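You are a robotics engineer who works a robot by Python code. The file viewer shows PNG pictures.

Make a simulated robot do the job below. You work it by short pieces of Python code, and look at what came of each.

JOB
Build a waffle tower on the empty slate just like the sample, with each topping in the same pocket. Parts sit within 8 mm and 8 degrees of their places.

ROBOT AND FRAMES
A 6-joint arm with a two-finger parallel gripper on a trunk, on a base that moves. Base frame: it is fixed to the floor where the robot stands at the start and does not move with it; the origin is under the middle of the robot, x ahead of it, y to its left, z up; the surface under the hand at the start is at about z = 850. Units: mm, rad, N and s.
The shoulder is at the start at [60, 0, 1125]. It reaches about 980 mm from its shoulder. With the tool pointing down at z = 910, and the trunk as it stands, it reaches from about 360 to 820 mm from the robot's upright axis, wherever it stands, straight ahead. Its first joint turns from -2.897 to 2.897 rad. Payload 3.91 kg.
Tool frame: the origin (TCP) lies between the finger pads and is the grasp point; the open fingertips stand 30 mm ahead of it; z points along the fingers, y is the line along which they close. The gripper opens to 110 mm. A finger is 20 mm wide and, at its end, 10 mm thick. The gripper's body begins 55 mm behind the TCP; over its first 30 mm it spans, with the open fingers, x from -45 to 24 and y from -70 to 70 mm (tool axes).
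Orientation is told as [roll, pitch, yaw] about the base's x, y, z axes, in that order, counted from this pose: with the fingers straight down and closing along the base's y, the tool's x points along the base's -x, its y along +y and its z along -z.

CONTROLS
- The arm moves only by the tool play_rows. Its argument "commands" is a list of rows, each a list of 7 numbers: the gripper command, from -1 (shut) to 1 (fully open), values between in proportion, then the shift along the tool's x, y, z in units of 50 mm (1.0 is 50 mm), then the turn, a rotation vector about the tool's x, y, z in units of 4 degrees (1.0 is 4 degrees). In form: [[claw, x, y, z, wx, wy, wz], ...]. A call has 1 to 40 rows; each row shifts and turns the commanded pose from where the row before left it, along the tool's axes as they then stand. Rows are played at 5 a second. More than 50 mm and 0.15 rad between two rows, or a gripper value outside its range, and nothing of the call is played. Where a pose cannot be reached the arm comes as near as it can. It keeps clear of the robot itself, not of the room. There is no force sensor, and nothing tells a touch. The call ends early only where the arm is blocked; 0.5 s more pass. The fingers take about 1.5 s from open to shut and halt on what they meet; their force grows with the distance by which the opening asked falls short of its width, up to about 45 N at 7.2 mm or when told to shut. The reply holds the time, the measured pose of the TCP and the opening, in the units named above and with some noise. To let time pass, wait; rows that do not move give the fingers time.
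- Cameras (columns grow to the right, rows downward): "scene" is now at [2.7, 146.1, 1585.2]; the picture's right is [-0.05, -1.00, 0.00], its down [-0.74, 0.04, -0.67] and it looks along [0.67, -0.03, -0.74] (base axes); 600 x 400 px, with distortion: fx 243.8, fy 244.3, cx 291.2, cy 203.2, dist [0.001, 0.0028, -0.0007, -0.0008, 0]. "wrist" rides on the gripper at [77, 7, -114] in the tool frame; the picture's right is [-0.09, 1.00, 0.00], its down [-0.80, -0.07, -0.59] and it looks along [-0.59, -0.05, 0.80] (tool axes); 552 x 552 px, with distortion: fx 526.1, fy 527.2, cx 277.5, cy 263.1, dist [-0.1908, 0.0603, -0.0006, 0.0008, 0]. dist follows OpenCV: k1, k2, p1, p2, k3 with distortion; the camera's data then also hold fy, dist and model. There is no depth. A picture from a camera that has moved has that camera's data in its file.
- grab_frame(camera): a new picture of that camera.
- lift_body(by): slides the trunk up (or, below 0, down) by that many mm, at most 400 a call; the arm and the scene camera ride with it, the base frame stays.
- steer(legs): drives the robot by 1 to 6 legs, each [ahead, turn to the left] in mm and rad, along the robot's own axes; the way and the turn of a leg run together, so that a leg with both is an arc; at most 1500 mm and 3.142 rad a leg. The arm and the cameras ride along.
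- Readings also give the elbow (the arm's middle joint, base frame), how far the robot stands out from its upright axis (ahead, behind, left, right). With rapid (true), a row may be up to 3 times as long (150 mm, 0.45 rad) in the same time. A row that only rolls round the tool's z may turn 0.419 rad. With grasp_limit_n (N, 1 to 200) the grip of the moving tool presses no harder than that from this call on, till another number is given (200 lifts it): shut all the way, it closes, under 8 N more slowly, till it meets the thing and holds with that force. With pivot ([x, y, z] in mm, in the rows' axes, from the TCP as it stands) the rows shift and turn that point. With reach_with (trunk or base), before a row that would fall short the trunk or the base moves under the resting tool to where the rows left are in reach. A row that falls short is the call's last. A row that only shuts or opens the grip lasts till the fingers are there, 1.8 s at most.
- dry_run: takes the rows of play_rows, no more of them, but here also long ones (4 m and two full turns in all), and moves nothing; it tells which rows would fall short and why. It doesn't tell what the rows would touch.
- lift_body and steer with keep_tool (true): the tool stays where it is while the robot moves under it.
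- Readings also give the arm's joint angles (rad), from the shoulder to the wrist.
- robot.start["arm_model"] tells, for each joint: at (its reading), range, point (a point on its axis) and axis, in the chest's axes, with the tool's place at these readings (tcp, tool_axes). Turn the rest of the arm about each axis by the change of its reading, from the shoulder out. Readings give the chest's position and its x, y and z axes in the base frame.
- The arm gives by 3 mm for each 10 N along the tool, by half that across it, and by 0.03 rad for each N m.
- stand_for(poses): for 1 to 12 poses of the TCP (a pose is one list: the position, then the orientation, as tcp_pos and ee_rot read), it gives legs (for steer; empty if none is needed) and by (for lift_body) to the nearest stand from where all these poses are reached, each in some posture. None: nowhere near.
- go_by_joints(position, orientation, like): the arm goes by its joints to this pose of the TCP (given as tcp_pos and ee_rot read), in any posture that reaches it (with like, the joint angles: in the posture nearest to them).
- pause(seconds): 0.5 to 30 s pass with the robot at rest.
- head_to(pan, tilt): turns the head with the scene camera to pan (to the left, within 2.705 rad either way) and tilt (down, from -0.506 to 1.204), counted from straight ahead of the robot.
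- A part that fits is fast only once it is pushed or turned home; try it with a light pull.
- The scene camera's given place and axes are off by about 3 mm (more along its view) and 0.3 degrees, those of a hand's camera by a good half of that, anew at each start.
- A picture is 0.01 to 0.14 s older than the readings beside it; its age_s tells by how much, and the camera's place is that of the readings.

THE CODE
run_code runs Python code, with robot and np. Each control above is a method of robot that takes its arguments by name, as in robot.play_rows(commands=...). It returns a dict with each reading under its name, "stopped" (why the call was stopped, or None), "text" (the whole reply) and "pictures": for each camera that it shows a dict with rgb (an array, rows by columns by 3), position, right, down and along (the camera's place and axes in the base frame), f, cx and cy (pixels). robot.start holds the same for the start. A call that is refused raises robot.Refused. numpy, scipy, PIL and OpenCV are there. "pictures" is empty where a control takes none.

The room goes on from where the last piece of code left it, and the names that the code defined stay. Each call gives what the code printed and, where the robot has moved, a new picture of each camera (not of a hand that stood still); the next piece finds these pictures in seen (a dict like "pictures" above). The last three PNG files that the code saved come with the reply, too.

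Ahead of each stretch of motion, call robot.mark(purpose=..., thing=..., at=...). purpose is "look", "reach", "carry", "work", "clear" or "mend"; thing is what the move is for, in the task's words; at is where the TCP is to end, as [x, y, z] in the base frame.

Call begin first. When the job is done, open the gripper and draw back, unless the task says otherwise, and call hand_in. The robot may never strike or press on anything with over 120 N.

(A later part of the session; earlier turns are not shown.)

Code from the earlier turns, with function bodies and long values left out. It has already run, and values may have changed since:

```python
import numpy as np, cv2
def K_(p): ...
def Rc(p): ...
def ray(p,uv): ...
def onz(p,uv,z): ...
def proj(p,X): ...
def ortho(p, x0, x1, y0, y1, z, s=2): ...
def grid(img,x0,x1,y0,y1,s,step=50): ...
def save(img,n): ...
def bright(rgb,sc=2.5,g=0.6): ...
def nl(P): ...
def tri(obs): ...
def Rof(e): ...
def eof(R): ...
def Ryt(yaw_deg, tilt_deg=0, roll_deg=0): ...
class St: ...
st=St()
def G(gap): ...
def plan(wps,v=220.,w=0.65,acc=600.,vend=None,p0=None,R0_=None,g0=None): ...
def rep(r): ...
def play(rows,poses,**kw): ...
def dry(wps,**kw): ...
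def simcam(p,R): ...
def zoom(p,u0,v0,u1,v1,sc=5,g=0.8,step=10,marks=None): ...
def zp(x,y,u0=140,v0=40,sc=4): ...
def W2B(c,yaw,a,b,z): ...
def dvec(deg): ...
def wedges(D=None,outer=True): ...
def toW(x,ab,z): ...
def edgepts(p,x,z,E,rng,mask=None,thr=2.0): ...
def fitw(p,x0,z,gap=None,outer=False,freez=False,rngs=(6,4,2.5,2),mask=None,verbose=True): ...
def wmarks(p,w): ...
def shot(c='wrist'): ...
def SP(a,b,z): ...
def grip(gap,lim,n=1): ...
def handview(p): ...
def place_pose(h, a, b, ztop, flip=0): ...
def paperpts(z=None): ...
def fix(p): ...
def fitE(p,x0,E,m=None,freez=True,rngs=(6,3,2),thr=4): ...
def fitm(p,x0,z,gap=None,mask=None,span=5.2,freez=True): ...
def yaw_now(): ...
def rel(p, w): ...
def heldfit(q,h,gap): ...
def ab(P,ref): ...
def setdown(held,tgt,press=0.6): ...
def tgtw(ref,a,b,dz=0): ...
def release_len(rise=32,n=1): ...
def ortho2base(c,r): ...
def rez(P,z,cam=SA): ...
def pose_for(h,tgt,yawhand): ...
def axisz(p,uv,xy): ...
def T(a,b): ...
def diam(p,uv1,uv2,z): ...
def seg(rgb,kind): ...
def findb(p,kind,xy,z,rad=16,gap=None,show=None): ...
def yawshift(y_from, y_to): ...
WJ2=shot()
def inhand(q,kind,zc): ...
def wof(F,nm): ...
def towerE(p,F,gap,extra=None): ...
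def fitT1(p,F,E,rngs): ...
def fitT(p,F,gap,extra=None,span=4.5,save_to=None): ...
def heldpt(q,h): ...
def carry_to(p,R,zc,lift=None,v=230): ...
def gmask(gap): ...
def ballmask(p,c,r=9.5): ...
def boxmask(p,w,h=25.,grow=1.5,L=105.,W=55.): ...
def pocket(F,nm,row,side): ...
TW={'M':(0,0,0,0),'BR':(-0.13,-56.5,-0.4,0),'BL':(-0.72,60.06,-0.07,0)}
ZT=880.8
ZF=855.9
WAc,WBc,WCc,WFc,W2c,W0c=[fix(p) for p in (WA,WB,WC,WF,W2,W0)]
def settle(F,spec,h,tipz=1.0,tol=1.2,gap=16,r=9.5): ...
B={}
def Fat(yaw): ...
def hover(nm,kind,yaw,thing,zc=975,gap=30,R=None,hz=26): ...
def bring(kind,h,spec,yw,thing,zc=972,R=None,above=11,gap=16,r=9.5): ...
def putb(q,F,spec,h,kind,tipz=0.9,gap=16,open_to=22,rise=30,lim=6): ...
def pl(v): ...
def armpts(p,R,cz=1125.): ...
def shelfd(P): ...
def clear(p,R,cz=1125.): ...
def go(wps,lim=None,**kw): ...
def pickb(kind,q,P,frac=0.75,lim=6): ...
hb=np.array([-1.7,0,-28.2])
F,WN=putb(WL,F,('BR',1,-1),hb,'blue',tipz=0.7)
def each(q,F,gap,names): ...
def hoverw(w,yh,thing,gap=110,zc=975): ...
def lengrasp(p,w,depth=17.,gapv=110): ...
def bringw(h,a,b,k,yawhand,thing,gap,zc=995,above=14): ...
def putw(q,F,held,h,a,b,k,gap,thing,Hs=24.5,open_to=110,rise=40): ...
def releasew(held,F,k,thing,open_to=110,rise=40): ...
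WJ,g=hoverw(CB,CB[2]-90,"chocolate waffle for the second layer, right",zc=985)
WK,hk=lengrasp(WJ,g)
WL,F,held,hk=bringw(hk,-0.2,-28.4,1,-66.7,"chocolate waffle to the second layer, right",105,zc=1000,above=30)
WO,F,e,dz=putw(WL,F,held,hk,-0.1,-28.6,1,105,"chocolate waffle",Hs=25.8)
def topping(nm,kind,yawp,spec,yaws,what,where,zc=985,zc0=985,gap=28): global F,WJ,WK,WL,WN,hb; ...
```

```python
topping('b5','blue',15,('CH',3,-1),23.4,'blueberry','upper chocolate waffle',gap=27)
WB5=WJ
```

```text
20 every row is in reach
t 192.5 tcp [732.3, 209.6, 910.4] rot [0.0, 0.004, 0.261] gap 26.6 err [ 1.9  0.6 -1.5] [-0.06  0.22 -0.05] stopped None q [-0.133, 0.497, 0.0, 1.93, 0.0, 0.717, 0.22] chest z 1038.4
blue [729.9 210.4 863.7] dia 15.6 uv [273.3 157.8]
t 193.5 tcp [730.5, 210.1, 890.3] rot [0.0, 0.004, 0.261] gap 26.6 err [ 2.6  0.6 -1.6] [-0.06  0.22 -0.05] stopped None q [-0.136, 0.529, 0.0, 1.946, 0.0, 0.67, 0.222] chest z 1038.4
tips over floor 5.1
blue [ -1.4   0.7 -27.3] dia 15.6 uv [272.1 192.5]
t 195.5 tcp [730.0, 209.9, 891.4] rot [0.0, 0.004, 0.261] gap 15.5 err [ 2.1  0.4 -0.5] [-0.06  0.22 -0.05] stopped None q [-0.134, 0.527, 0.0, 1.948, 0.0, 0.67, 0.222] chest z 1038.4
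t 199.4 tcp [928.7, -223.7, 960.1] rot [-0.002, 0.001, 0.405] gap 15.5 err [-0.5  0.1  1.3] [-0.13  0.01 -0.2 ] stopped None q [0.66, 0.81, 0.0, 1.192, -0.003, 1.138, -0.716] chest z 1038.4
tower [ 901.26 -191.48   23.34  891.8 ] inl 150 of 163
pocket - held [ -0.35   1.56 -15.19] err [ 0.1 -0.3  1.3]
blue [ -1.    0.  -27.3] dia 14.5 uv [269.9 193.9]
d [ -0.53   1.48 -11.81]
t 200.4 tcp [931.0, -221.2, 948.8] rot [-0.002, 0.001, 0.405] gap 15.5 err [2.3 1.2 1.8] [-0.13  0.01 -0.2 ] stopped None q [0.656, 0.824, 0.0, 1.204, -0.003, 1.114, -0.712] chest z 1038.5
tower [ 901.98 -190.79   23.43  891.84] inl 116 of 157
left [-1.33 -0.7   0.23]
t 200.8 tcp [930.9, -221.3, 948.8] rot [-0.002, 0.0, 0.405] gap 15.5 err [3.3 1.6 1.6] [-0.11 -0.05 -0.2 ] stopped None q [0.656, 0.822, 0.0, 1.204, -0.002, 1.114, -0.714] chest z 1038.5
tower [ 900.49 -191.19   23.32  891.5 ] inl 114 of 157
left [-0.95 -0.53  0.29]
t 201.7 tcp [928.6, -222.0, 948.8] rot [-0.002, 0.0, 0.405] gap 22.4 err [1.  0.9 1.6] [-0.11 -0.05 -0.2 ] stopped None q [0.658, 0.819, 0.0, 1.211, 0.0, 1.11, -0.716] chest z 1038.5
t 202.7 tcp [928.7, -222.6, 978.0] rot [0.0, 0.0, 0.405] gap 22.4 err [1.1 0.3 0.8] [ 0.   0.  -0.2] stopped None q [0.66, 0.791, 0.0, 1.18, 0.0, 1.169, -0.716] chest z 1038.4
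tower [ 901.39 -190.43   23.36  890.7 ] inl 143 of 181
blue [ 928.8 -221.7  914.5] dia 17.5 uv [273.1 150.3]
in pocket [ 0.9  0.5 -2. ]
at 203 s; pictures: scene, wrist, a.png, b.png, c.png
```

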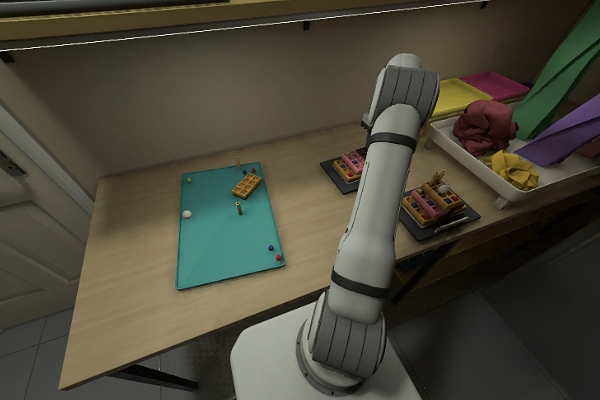

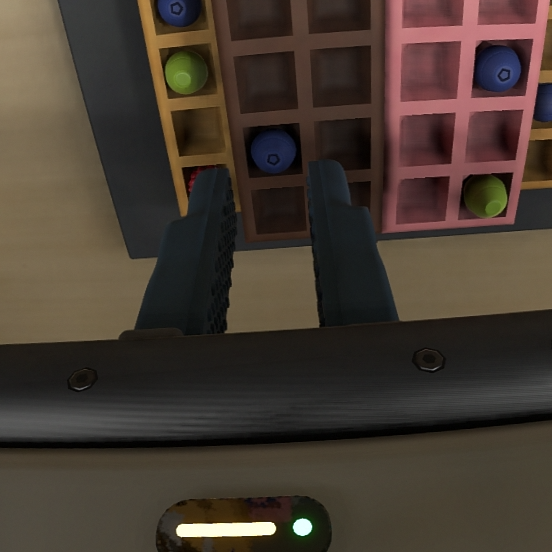

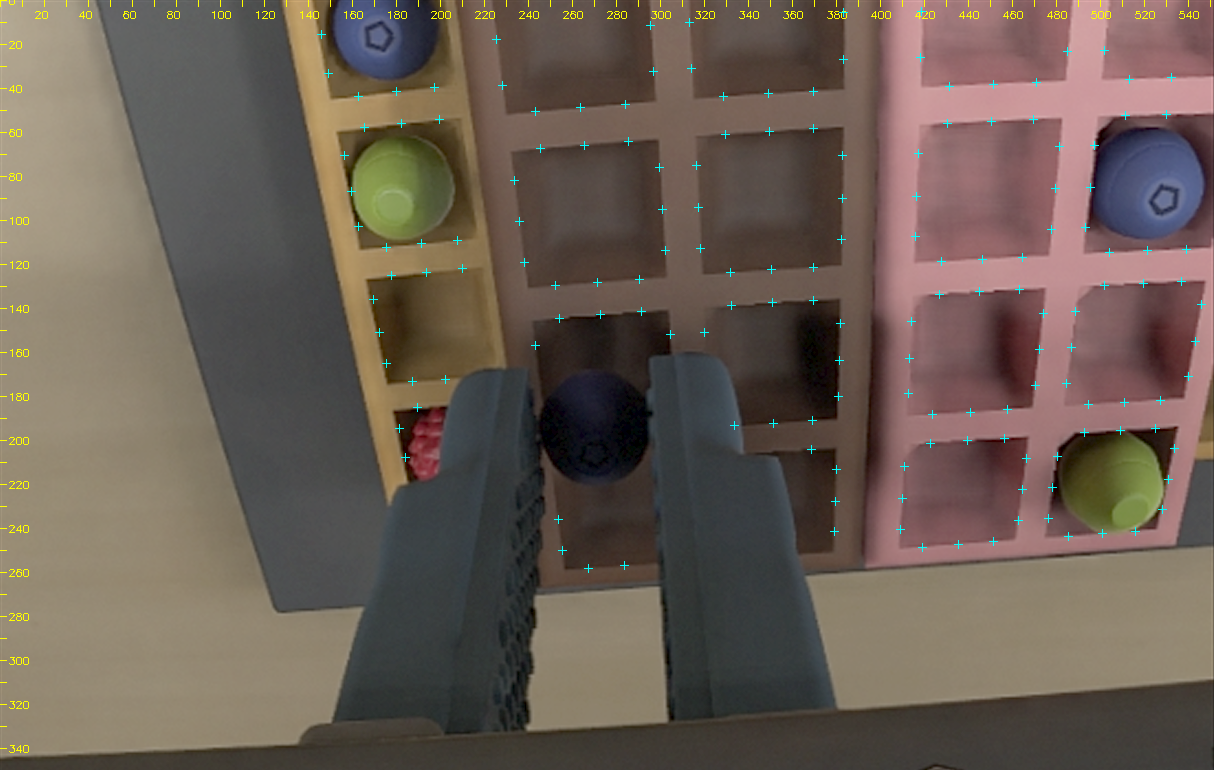

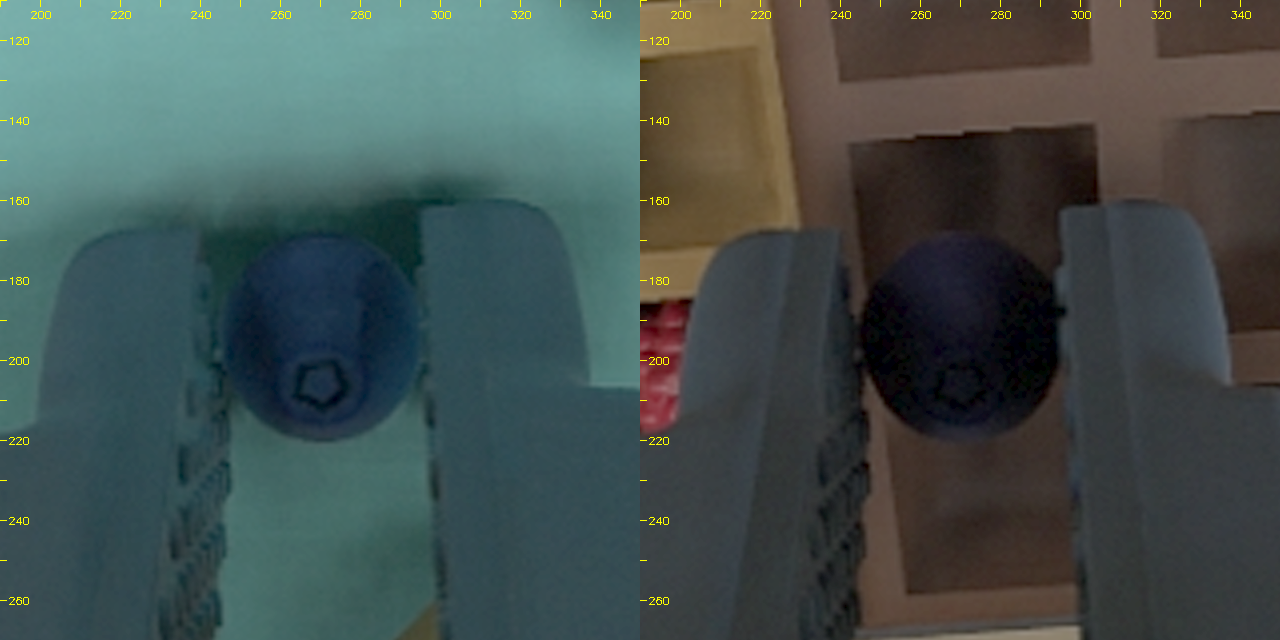

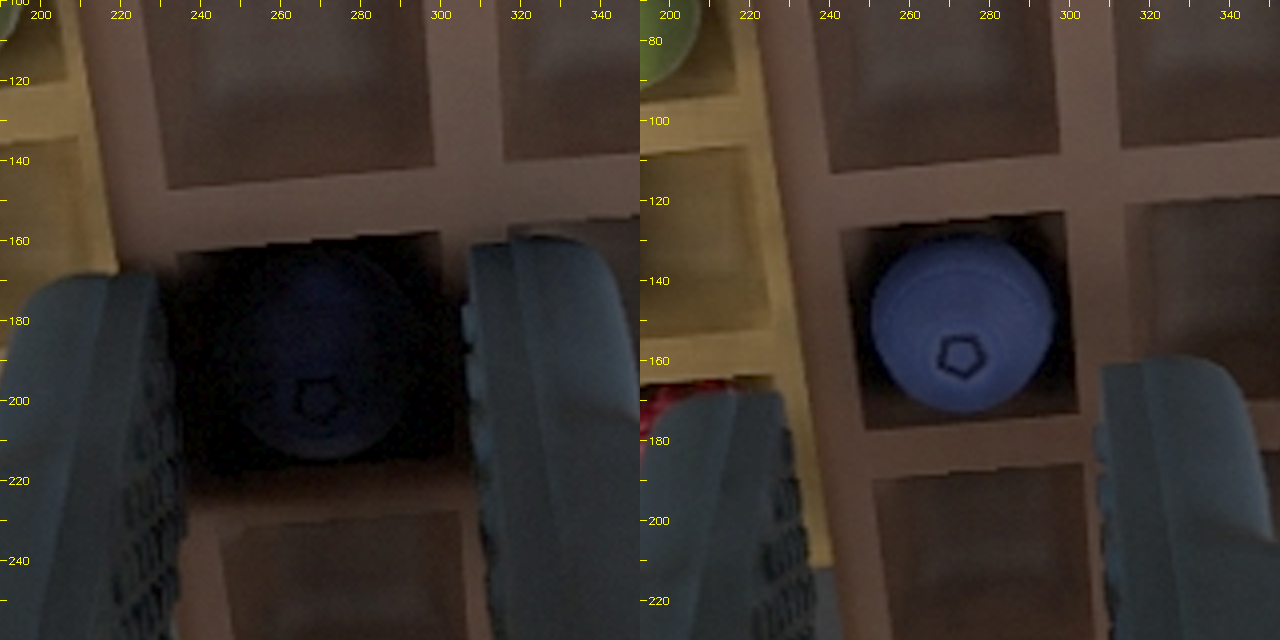

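```python
o=each(WN,F,22,['BR','PK','CH'])
for nm in o: print(nm,ab(o[nm][:3],F).round(2),round(o[nm][2]-F[2],2),round(o[nm][3]-F[3],2),TW[nm])
print(B['r1'],B['b1'])
def rimd(q,uvs,P): return (onz(q,uvs,ZF+3)-P).round(1)
print('right rim',rimd(W0c,[(404,170),(412,220),(418,260)],B['r1']).tolist(),'front rim',rimd(W0c,[(425,149),(480,131)],B['r1']).tolist())
save(zoom(W0c,380,110,520,260,7,0.8),'a.png')
for nm,R in (('yaw13',Ryt(13.5)),('yaw-76',Ryt(-76)),('yaw-76 roll-6',Ryt(-76,0,-6)),('yaw13 tilt-6',Ryt(13.5,-6)),('yaw13 tilt-12',Ryt(13.5,-12))):
    tip=B['r1']+[0,0,-2]; p=tip-30*R[:,2]
    print(nm,end=' '); dry([(p+[30,0,70],R,None,20),(p+[0,0,25],None,None,10),(p,None,None)])
```

```text
fitm [ 923.8  -243.44   22.91  891.28] inl 34 of 35 med 0.13
fitm [ 889.73 -164.75   23.22  916.98] inl 81 of 82 med 0.13
fitm [ 911.34 -215.51   23.19  917.22] inl 68 of 68 med 0.07
BR [[ -0.44 -57.55]] -0.45 0.58 (-0.13, -56.5, -0.4, 0)
PK [[-0.52 28.2 ]] -0.14 26.28 (-0.27415409845934935, 28.440634614463843, 0.19907749012699227, 1)
CH [[ -0.81 -26.97]] -0.17 26.53 (-0.7078573647655331, -27.07044527648312, -0.3971606710954845, 1)
[523.52695156 108.95370763 864.9       ] [554.709095   133.12227088 863.7       ]
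right rim [[-6.6, -14.4, -6.0], [38.1, -5.9, -6.0], [78.2, 1.7, -6.0]] front rim [[-22.7, 0.6, -6.0], [-34.6, 40.8, -6.0]]
yaw13 15 would fall short: row 14, 15 (row 14: joint 3 at its end (1 is at the shoulder); short by 29.0 mm and 0.0 rad; the last pose is in reach with the trunk moved by -100.0 mm; with reach_with the robot looks for a place from which the rows are in reach)
yaw-76 17 would fall short: row 16, 17 (row 16: joint 3 at its end (1 is at the shoulder); short by 30.0 mm and 0.0 rad; the last pose is in reach with the trunk moved by -100.0 mm; with reach_with the robot looks for a place from which the rows are in reach)
yaw-76 roll-6 17 every row is in reach
yaw13 tilt-6 15 every row is in reach
yaw13 tilt-12 15 every row is in reach
at 203 s; pictures: scene, wrist, a.png
```

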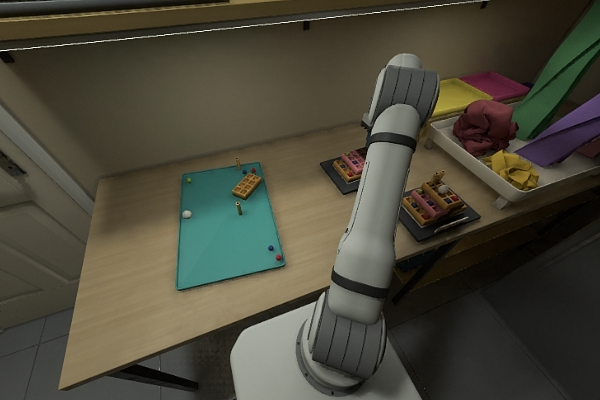

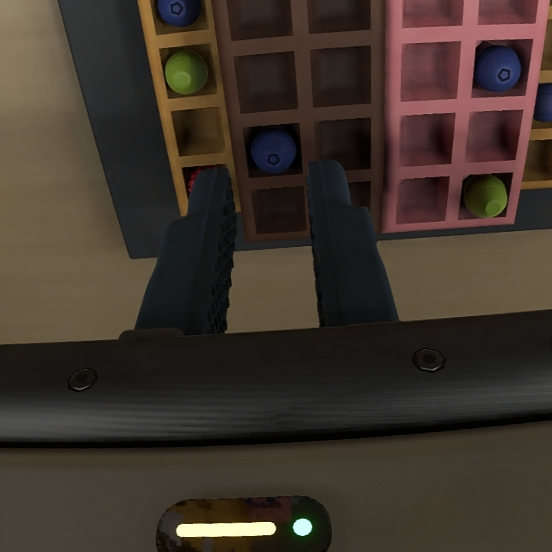

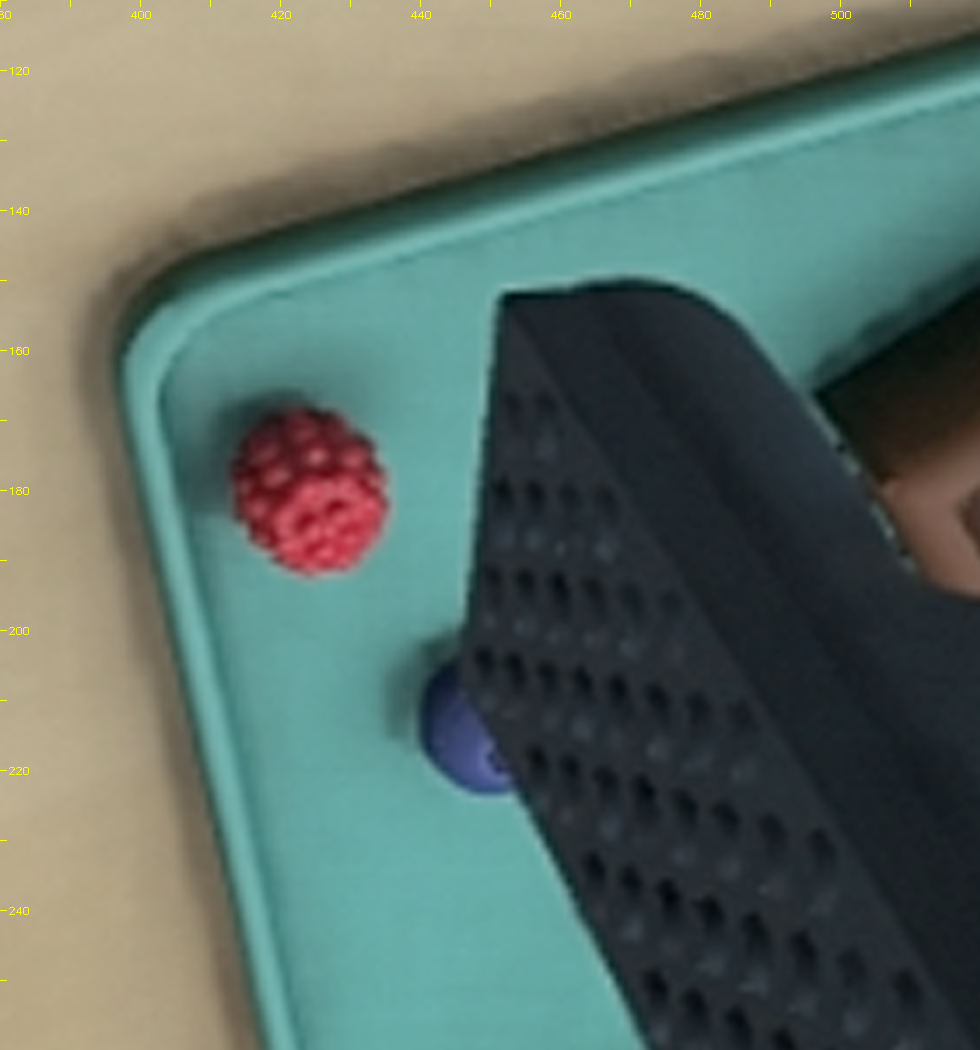

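```python
TW['PK']=(-0.45,28.5,0.0,1); TW['CH']=(-0.7,-26.8,-0.1,1); TW['BR']=(-0.3,-56.8,-0.4,0); H=26.0
WJ2c=fix(WJ2)
save(np.hstack([zoom(W2c,270,80,330,170,8,0.8),zoom(WJ2c,240,140,300,230,8,0.8)]),'a.png')
for z in (856,859,862,865):
    a=onz(W2c,[(288,100),(285.5,160)],z); b=onz(WJ2c,[(275,219.5)],z)[0]; u=(a[1]-a[0])/np.linalg.norm(a[1]-a[0]); n_=np.array([-u[1],u[0],0])
    bb=findb(WJ2c,'blue',(675,149),ZF+7.8); ba=B['b3']
    print(z,'rim outer edge from the berry: above',round((a[0]-ba)@n_,1),'from the side',round((b-bb)@n_,1))
for t in (2,3,4,5):
    R=Ryt(-76,0,-t); tip=B['r1']+[-2,0,-3]; p=tip-30*R[:,2]
    print(t,R[:,2].round(2),end=' '); dry([(p+[30,0,70],R,None,20),(p+[0,0,25],None,None,10),(p,None,None)])
```

```text
blue [673.8 152.1 863.7] dia 15.7 uv [277.6 169.8]
856 rim outer edge from the berry: above -18.7 from the side -24.4
blue [673.8 152.1 863.7] dia 15.7 uv [277.6 169.8]
859 rim outer edge from the berry: above -18.8 from the side -22.5
blue [673.8 152.1 863.7] dia 15.7 uv [277.6 169.8]
862 rim outer edge from the berry: above -18.9 from the side -20.7
blue [673.8 152.1 863.7] dia 15.7 uv [277.6 169.8]
865 rim outer edge from the berry: above -19.0 from the side -18.8
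2 [-0.03 -0.01 -1.  ] 17 would fall short: row 16, 17 (row 16: joint 3 at its end (1 is at the shoulder); short by 21.0 mm and 0.0 rad; the last pose is in reach with the trunk moved by -50.0 mm; with reach_with the robot looks for a place from which the rows are in reach)
3 [-0.05 -0.01 -1.  ] 17 would fall short: row 16, 17 (row 16: joint 3 at its end (1 is at the shoulder); short by 15.0 mm and 0.0 rad; the last pose is in reach with the trunk moved by -50.0 mm; with reach_with the robot looks for a place from which the rows are in reach)
4 [-0.07 -0.02 -1.  ] 17 would fall short: row 16 (row 16: joint 3 at its end (1 is at the shoulder); short by 9.0 mm and 0.0 rad; the last pose is in reach with the trunk moved by -50.0 mm; with reach_with the robot looks for a place from which the rows are in reach)
5 [-0.08 -0.02 -1.  ] 17 would fall short: row 17 (row 17: joint 3 at its end (1 is at the shoulder); short by 13.0 mm and 0.0 rad; the last pose is in reach with the trunk moved by -50.0 mm; with reach_with the robot looks for a place from which the rows are in reach)
at 203 s; pictures: scene, wrist, a.png
```

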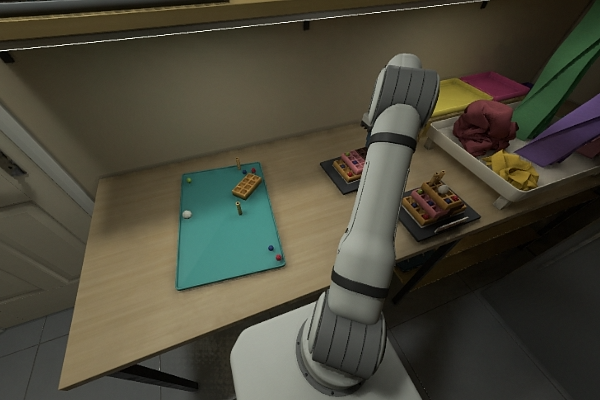

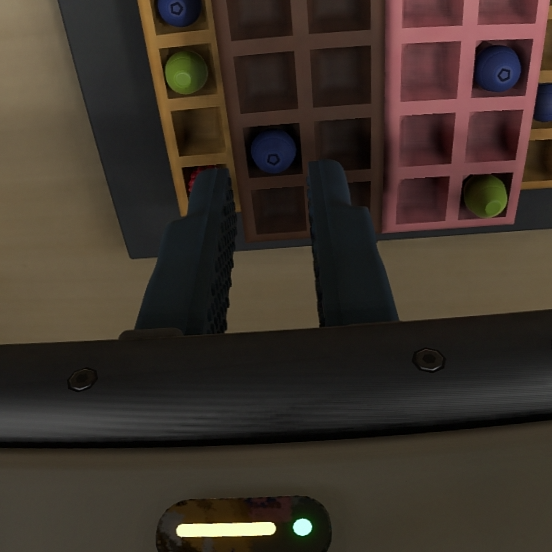

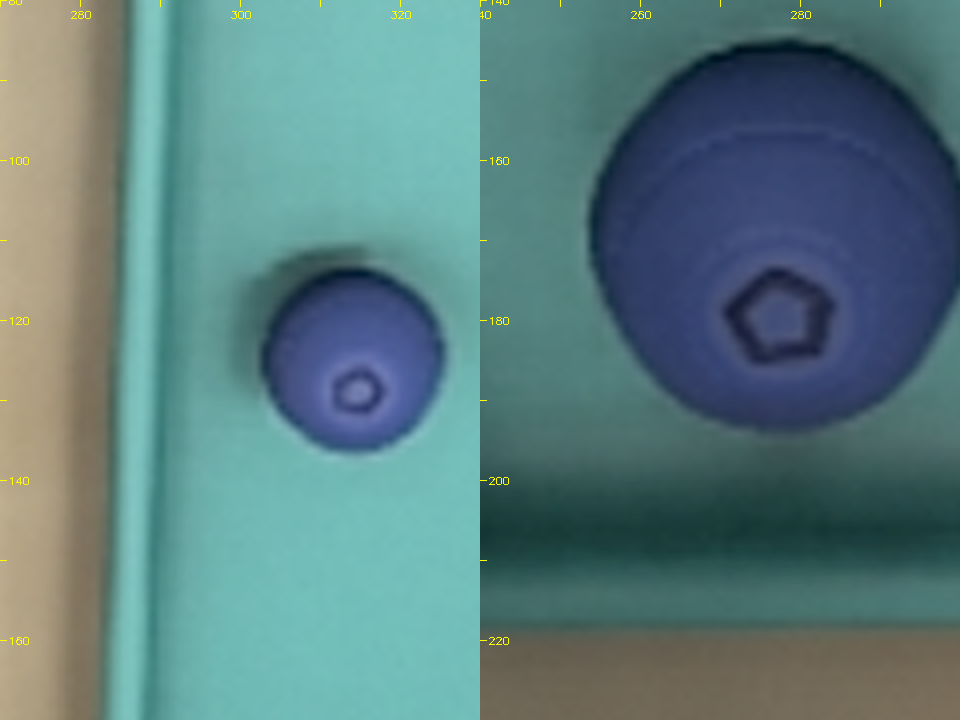

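```python
Rr=Ryt(-76,0,-8); ax=Rr[:,2]
c=B['r1']+yawshift(0,-76)+2*dvec(104)   # keep 2 mm further from the rim
pgr=c-(30-1.8)*ax; ph=pgr-20*ax
d=ph-st.p; d[2]=0; u=d/np.linalg.norm(d)
wps=[(np.r_[st.p[:2]+25*u[:2],988],None,25,40),(np.r_[ph[:2]-60*u[:2],975],Rr,None,55),(ph-32*ax,None,None,25,130),(ph,None,None,0,90)]
dd=dry(wps+[(pgr+[-4,0,-2],None,None)])
if 'every row' in dd['text']:
    robot.mark(purpose="reach",thing="raspberry for the upper chocolate waffle",at=pgr.tolist())
    go(wps,lim=200); WJ=shot(); P=findb(WJ,'rasp',c,ZF+8.8,gap=25)
    print('in hand',(Ryt(0)@WJ['Rt'].T@(P-WJ['tcp'])).round(1))
    save(zoom(WJ,150,80,400,300,4,0.7),'a.png')
```

```text
22 every row is in reach
t 207.1 tcp [529.8, 115.1, 911.3] rot [-0.143, -0.003, -1.325] gap 25.4 err [ 0.9  1.2 -1.3] [-0.21  0.15  0.08] stopped None q [-0.14, 0.152, 0.0, 2.519, 0.058, 0.611, 1.763] chest z 1038.4
rasp [522.5 110.9 864.7] dia 17.0 uv [267.1 174.1]
in hand [  2.4  -1.5 -47.6]
at 207 s; pictures: scene, wrist, a.png
```

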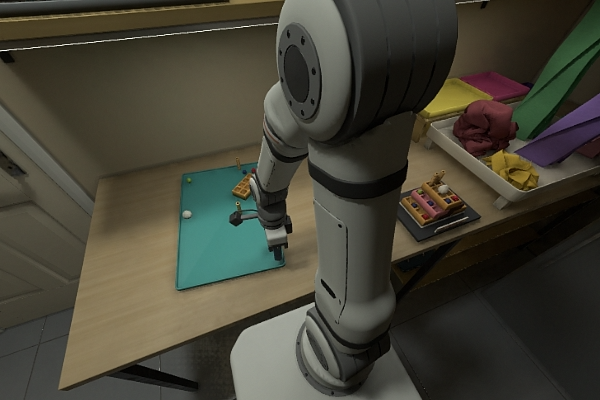

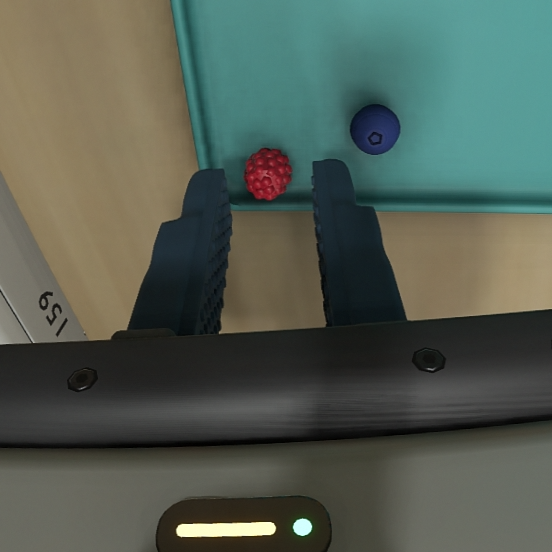

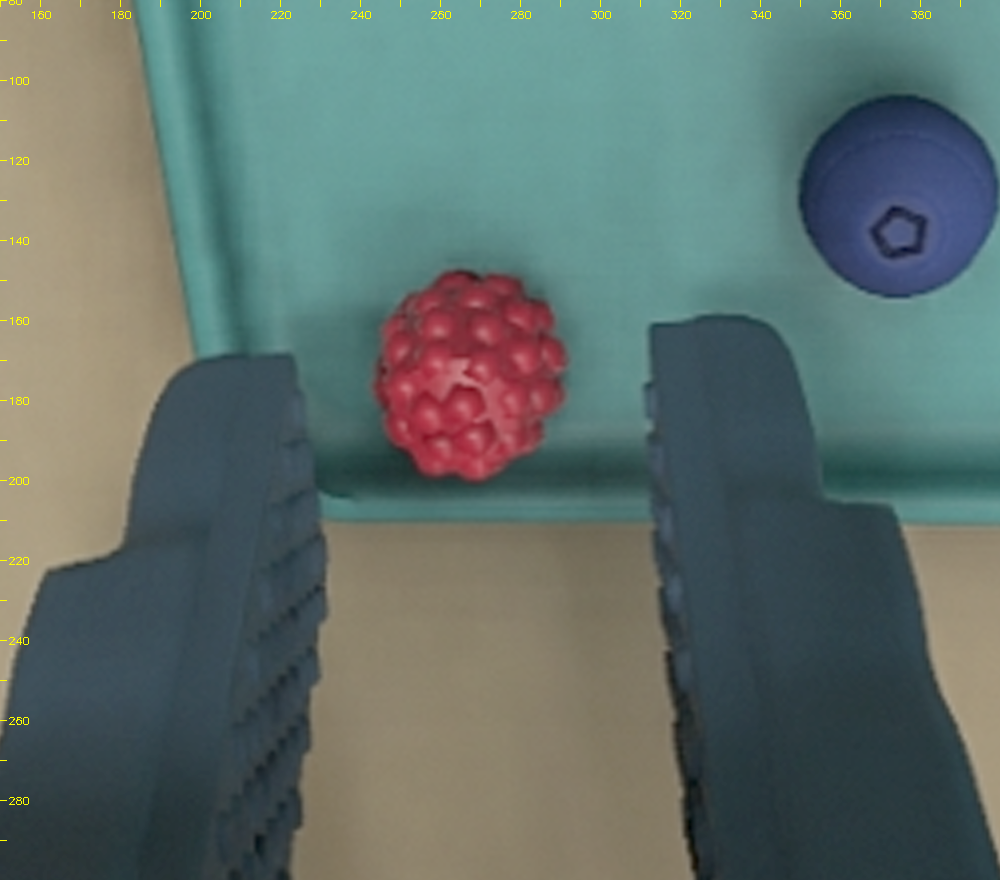

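```python
B['b1']=findb(WJ,'blue',B['b1'],ZF+7.8,gap=25)+yawshift(-76,20)
Hm=st.R@Ryt(0).T
go([(st.p+Hm@np.array([0,-1.3,-8]),None,None,4),(st.p+Hm@np.array([0,-1.3,-19.2]),None,None)],v=60)
q=shot(); P=findb(q,'rasp',P,ZF+8.8,gap=25); h=Ryt(0)@q['Rt'].T@(P-q['tcp']); print('in hand',h.round(1))
if abs(h[0])<5 and abs(h[1])<3 and -29.6<h[2]<-25.5:
    r=grip(0,6); WK=shot(); hb=np.array([h[0],0,h[2]])
    if 13<r['finger_gap']<19:
        spec=('CH',1,-1); yw=-66.7; F=Fat(yw); tp=pocket(F,*spec); pp=tp-(Ryt(yw)@Ryt(0).T@hb); pp[2]=tp[2]+41
        robot.mark(purpose="carry",thing="raspberry to the upper chocolate waffle, pocket 1",at=(pp-[0,0,10]).tolist())
        wps=carry_to(pp,Ryt(yw),990); wps[0]=(st.p-75*ax,None,None,35)
        go(wps); WL=shot(); F=fitT(WL,F,16,extra=ballmask(WL,heldpt(WL,hb)),save_to='a.png'); print((pocket(F,*spec)-heldpt(WL,hb)).round(2))
        h2=findb(handview(WL),'rasp',(0,0),hb[2],rad=12,gap=17)
        save(np.hstack([zoom(WK,190,110,350,270,4,0.6),zoom(WL,190,110,350,270,4,0.6)]),'b.png')
```

```text
blue [553.9 134.5 863.7] dia 15.6 uv [374.9 129.2]
t 208.2 tcp [527.3, 114.0, 893.6] rot [-0.141, -0.001, -1.325] gap 25.4 err [ 2.2  1.  -0.2] [-0.07  0.06  0.08] stopped None q [-0.143, 0.197, 0.0, 2.539, 0.065, 0.545, 1.758] chest z 1038.4
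rasp [521.8 109.7 864.7] dia 17.1 uv [271.4 199.4]
in hand [  2.8   0.1 -30.6]
at 208 s; pictures: scene, wrist
```

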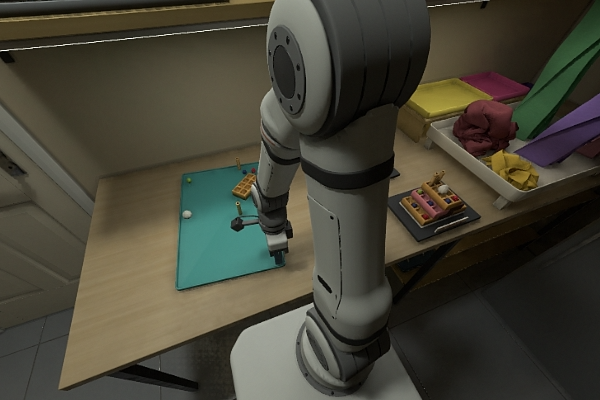

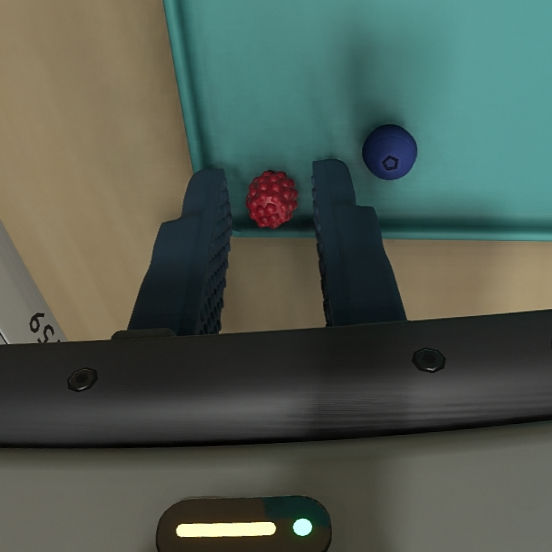

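```python
go([(st.p+1.6*ax,None,None)],v=20)
q=shot(); P=findb(q,'rasp',P,ZF+8.8,gap=25); h=Ryt(0)@q['Rt'].T@(P-q['tcp']); print('in hand',h.round(1),q['tcp'].round(1))
zc=0.5*(h[2]+(ZF+8.8-st.r['tcp_pos'][2])/0.99); h=findb(handview(q),'rasp',(0,0),zc,gap=25)
r=grip(0,6); WK=shot(); hb=np.array([h[0],0,h[2]])
if 13<r['finger_gap']<19:
    spec=('CH',1,-1); yw=-66.7; F=Fat(yw); tp=pocket(F,*spec); pp=tp-(Ryt(yw)@Ryt(0).T@hb); pp[2]=tp[2]+41
    robot.mark(purpose="carry",thing="raspberry to the upper chocolate waffle, pocket 1",at=(pp-[0,0,10]).tolist())
    wps=carry_to(pp,Ryt(yw),990); wps[0]=(st.p-75*ax,None,None,35)
    go(wps); WL=shot(); F=fitT(WL,F,16,extra=ballmask(WL,heldpt(WL,hb)),save_to='a.png'); print((pocket(F,*spec)-heldpt(WL,hb)).round(2))
    h2=findb(handview(WL),'rasp',(0,0),hb[2],rad=12,gap=17)
    save(np.hstack([zoom(WK,190,110,350,270,4,0.6),zoom(WL,190,110,350,270,4,0.6)]),'b.png')
```

```text
t 208.5 tcp [526.9, 113.5, 893.2] rot [-0.141, -0.001, -1.325] gap 25.4 err [2.  0.6 1. ] [-0.07  0.06  0.08] stopped None q [-0.143, 0.201, 0.0, 2.541, 0.066, 0.539, 1.756] chest z 1038.4
rasp [522.5 110.3 864.7] dia 17.2 uv [270.2 201.8]
in hand [  2.7  -0.3 -28.8] [526.  113.9 893.2]
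rasp [  2.7  -0.3 -28.8] dia 17.2 uv [270.2 201.8]
t 210.1 tcp [527.0, 114.3, 892.4] rot [-0.141, -0.001, -1.325] gap 16.5 err [2.1 1.4 0.2] [-0.07  0.06  0.08] stopped None q [-0.143, 0.202, 0.0, 2.539, 0.066, 0.538, 1.758] chest z 1038.5
t 214.0 tcp [882.2, -239.9, 959.2] rot [-0.005, 0.004, -1.161] gap 16.5 err [2.4 0.2 0.2] [0.1  0.35 0.18] stopped None q [0.707, 0.712, 0.0, 1.381, 0.0, 1.056, 0.803] chest z 1038.4
tower [ 901.87 -189.98   23.39  890.63] inl 114 of 120
[ -1.4   -0.07 -13.18]
rasp [  2.6  -0.2 -28.8] dia 17.5 uv [270.4 201.6]
at 214 s; pictures: scene, wrist, a.png, b.png
```

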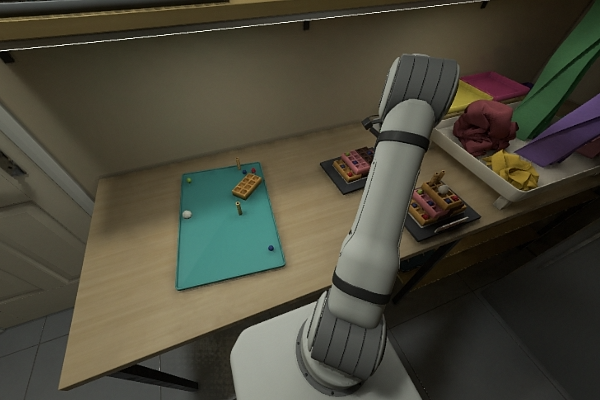

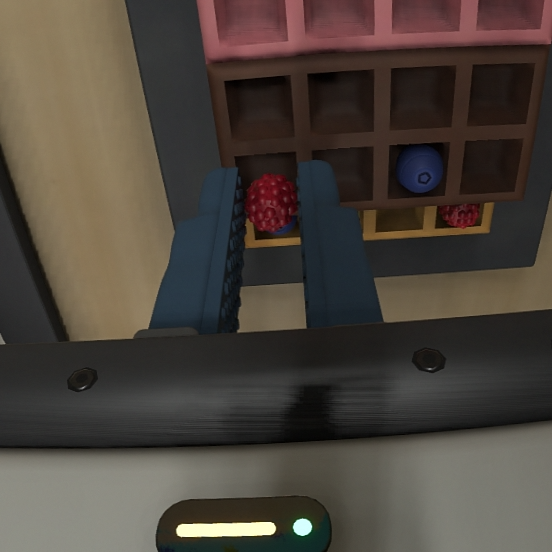

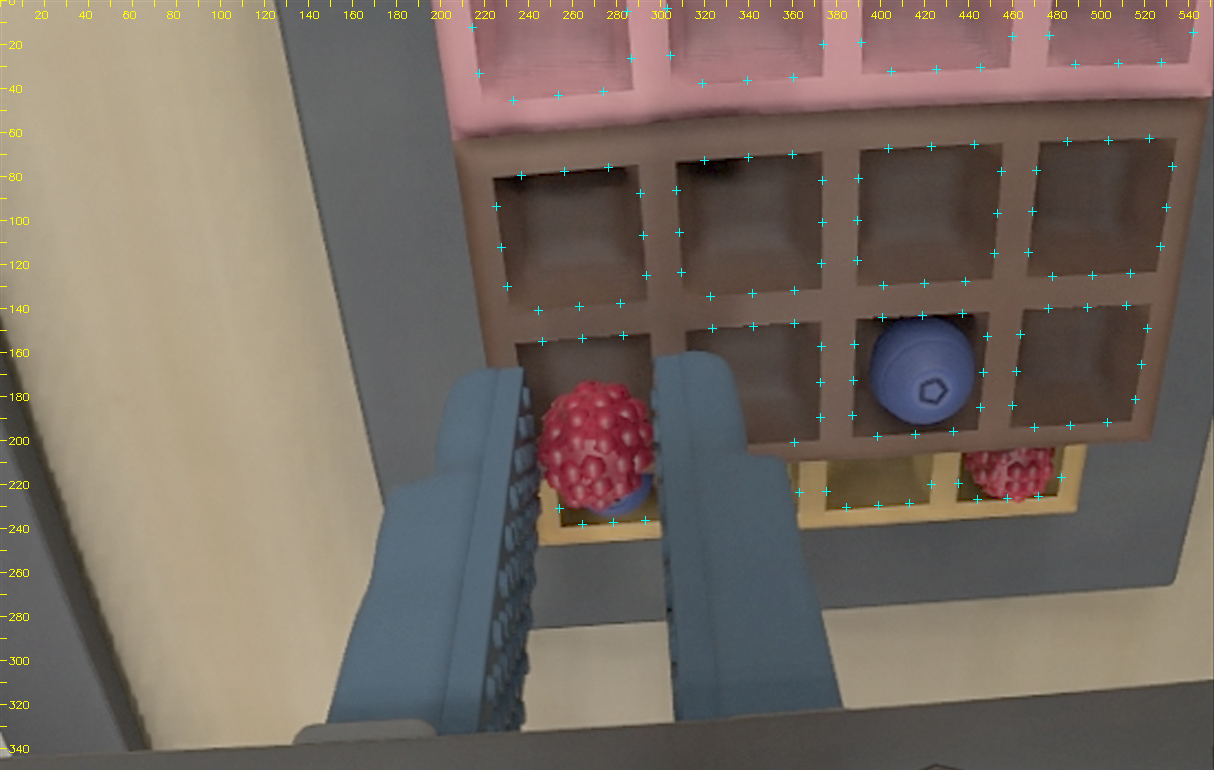

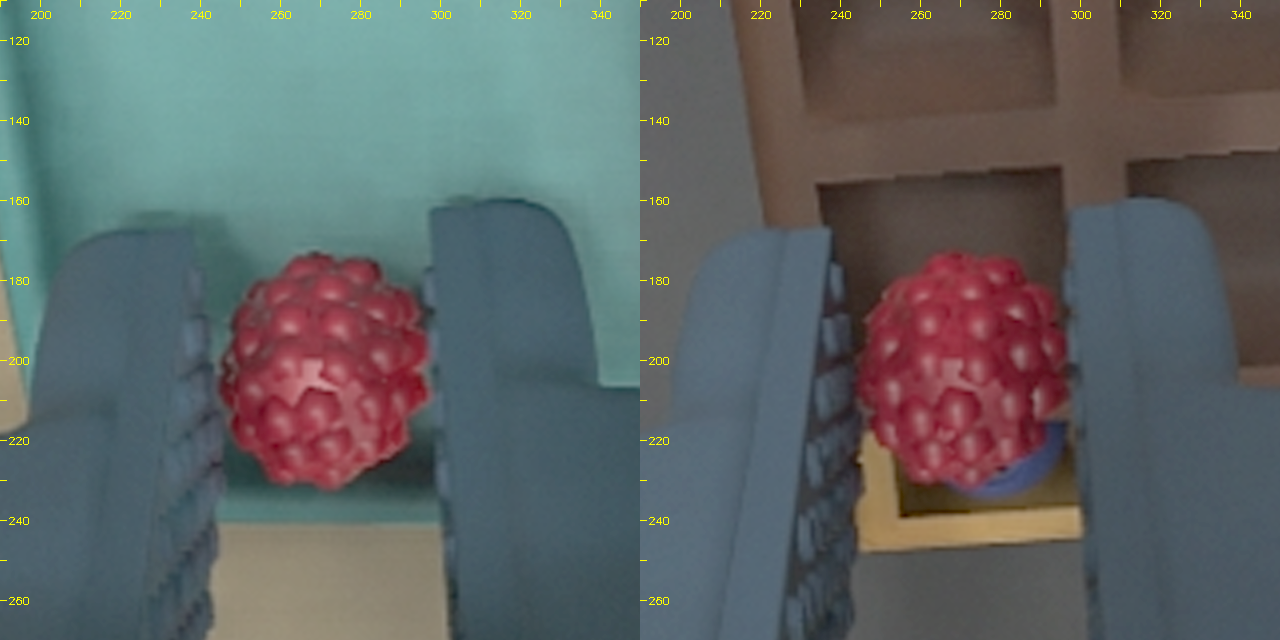

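```python
R2=Ryt(-66.7,0,-6); tp=pocket(F,*spec); d=tp-heldpt(WL,hb)
d-= (R2-st.R)@Ryt(0).T@hb; d[2]=tp[2]+2.0+30*np.cos(np.radians(6))-WL['tcp'][2]; print(d)
go([(st.p+[d[0],d[1],0.3*d[2]],R2,None,2),(st.p+d,None,None)],v=35,w=0.35)
F=settle(F,spec,hb,tipz=1.9)
robot.mark(purpose="clear",thing="raspberry",at=(st.p+[0,0,30]).tolist())
grip(23,6); q1=shot(); go([(st.p+[0,0,12],None,None,5),(st.p+[-2,0,32],Ryt(-66.7),None)],v=120)
WN=shot(); F=fitT(WN,F,23,span=0); tp=pocket(F,*spec); P=findb(WN,'rasp',tp,tp[2]-2); print((P-tp).round(1))
u=proj(WN,[tp])[0]; save(np.hstack([zoom(q1,190,100,350,260,4,0.7),zoom(WN,u[0]-80,u[1]-80,u[0]+80.01,u[1]+80.01,4,0.7)]),'c.png')
```

```text
[  1.36388606   1.12065935 -10.13447508]
t 214.9 tcp [883.4, -236.7, 950.8] rot [-0.107, -0.004, -1.162] gap 16.5 err [2.2 2.2 1.9] [-0.26  0.03  0.12] stopped None q [0.679, 0.761, 0.0, 1.319, -0.082, 1.14, 0.869] chest z 1038.5
tower [ 900.04 -190.91   23.31  891.33] inl 102 of 118
left [-0.28 -1.21 -0.47]
t 215.3 tcp [883.3, -236.8, 950.8] rot [-0.105, -0.004, -1.162] gap 16.5 err [2.4 3.1 2.3] [-0.22 -0.08  0.12] stopped None q [0.679, 0.761, 0.0, 1.321, -0.08, 1.136, 0.867] chest z 1038.5
tower [ 900.89 -190.59   23.32  891.48] inl 109 of 118
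left [-0.21 -1.16 -0.59]
t 216.0 tcp [883.0, -237.4, 949.5] rot [-0.105, -0.001, -1.164] gap 23.3 err [2.1 2.5 1. ] [-0.06 -0.01  0.01] stopped None q [0.682, 0.759, 0.0, 1.321, -0.077, 1.136, 0.864] chest z 1038.5
t 217.1 tcp [881.3, -239.1, 980.2] rot [-0.001, 0.002, -1.162] gap 23.4 err [ 2.4  0.8 -0.3] [0.08 0.1  0.12] stopped None q [0.707, 0.686, 0.0, 1.368, 0.0, 1.089, 0.803] chest z 1038.4
tower [ 900.77 -190.37   23.14  891.72] inl 84 of 127
rasp [ 883.7 -240.9  915.7] dia 17.9 uv [277.1 155.6]
[ 2.7  0.6 -2. ]
at 217 s; pictures: scene, wrist, c.png
```

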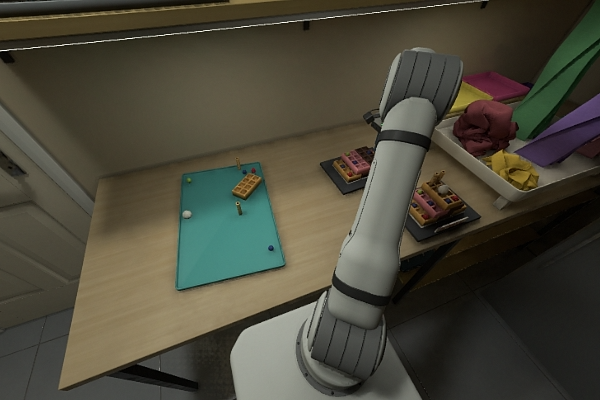

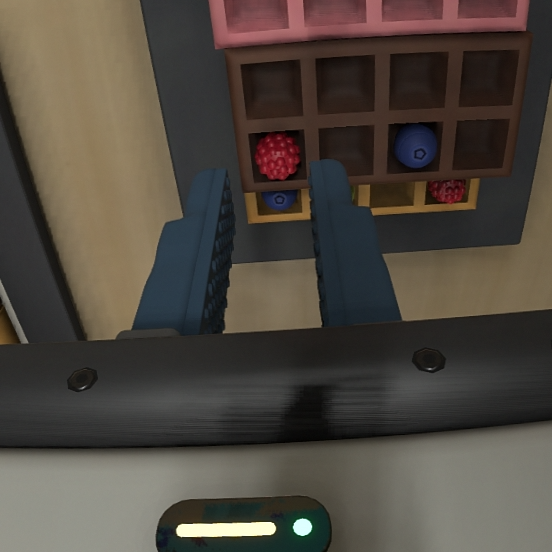

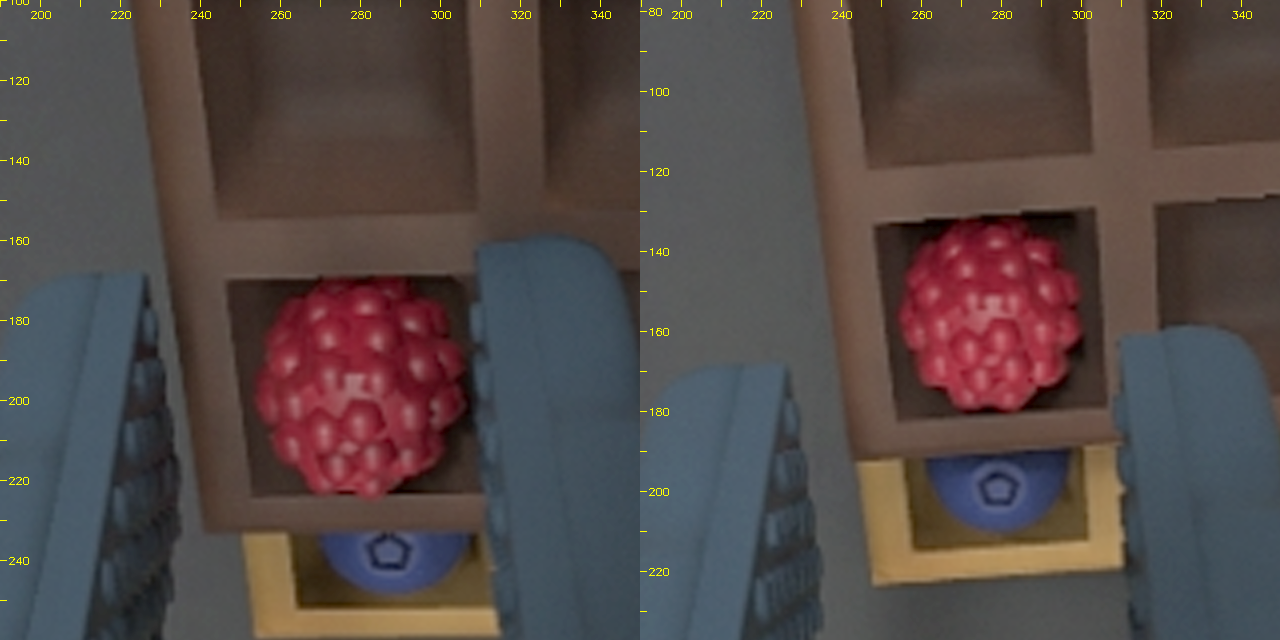

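```python
m=boxmask(WN,wof(F,'CH'),grow=4)
wP=fitm(WN,wof(F,'PK')[:3],F[3]+H,23); wC=fitm(WN,wof(F,'CH')[:3],F[3]+H,23)
print('choc in pink frame',ab(wC[:3],wP).round(2),(wC-wP)[2:].round(2))
print('choc in slate-nominal frame',ab(wC[:3],Fat(-66.7)).round(2),round(wC[2]-23.3,2),'pink',ab(wP[:3],Fat(-66.7)).round(2),round(wP[2]-23.3,2))
print('BR corners',ab(onz(WN,[zp(873,583,190-160+0,0,4)],F[3]),F) if False else '')
save(zoom(WN,180,0,552,260,3.2,0.6,marks=np.vstack([wmarks(WN,wC),wmarks(WN,wP)])),'a.png')
```

```text
fitm [ 890.97 -168.38   23.13  917.27] inl 23 of 23 med 0.08
fitm [ 913.58 -214.3    22.93  917.24] inl 93 of 93 med 0.09
choc in pink frame [[  2.76 -51.11]] [-0.2  -0.03]
choc in slate-nominal frame [[  3.03 -26.38]] -0.37 pink [[ 0.56 24.74]] -0.17
BR corners
at 217 s; pictures: a.png
```

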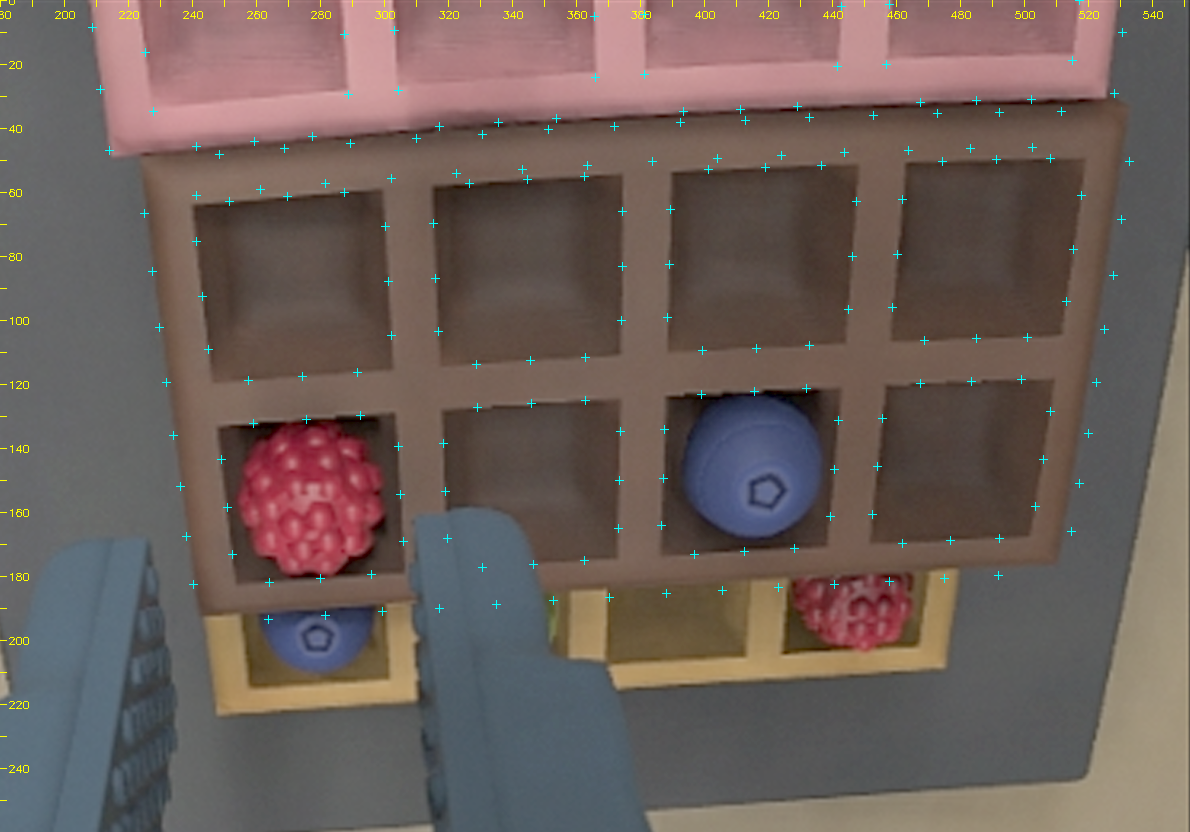

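```python
TW['CH']=(2.3,-26.8,-0.2,1)
G3=fitm(W2c,[805.5,227,-28.2],ZT,110,freez=False); G3[:2]+=[-1,1.5]
WJ,g=hoverw(G3,G3[2]-90,"golden waffle for the top",zc=990)
```

```text
fitm [805.54 228.77 -28.18 880.8 ] inl 71 of 71 med 0.07
17 every row is in reach
t 220.7 tcp [805.7, 233.3, 920.2] rot [0.001, -0.001, -2.066] gap 110.1 err [ 1.7  0.7 -0.6] [-0.08 -0.02 -0.2 ] stopped None q [-0.11, 0.628, 0.0, 1.655, -0.002, 0.859, 2.524] chest z 1038.5
fitm [803.62 231.63 -28.18 880.17] inl 96 of 96 med 0.11
rel [ -1.9  -3.  -39.9]
at 221 s; pictures: scene, wrist, a.png
```

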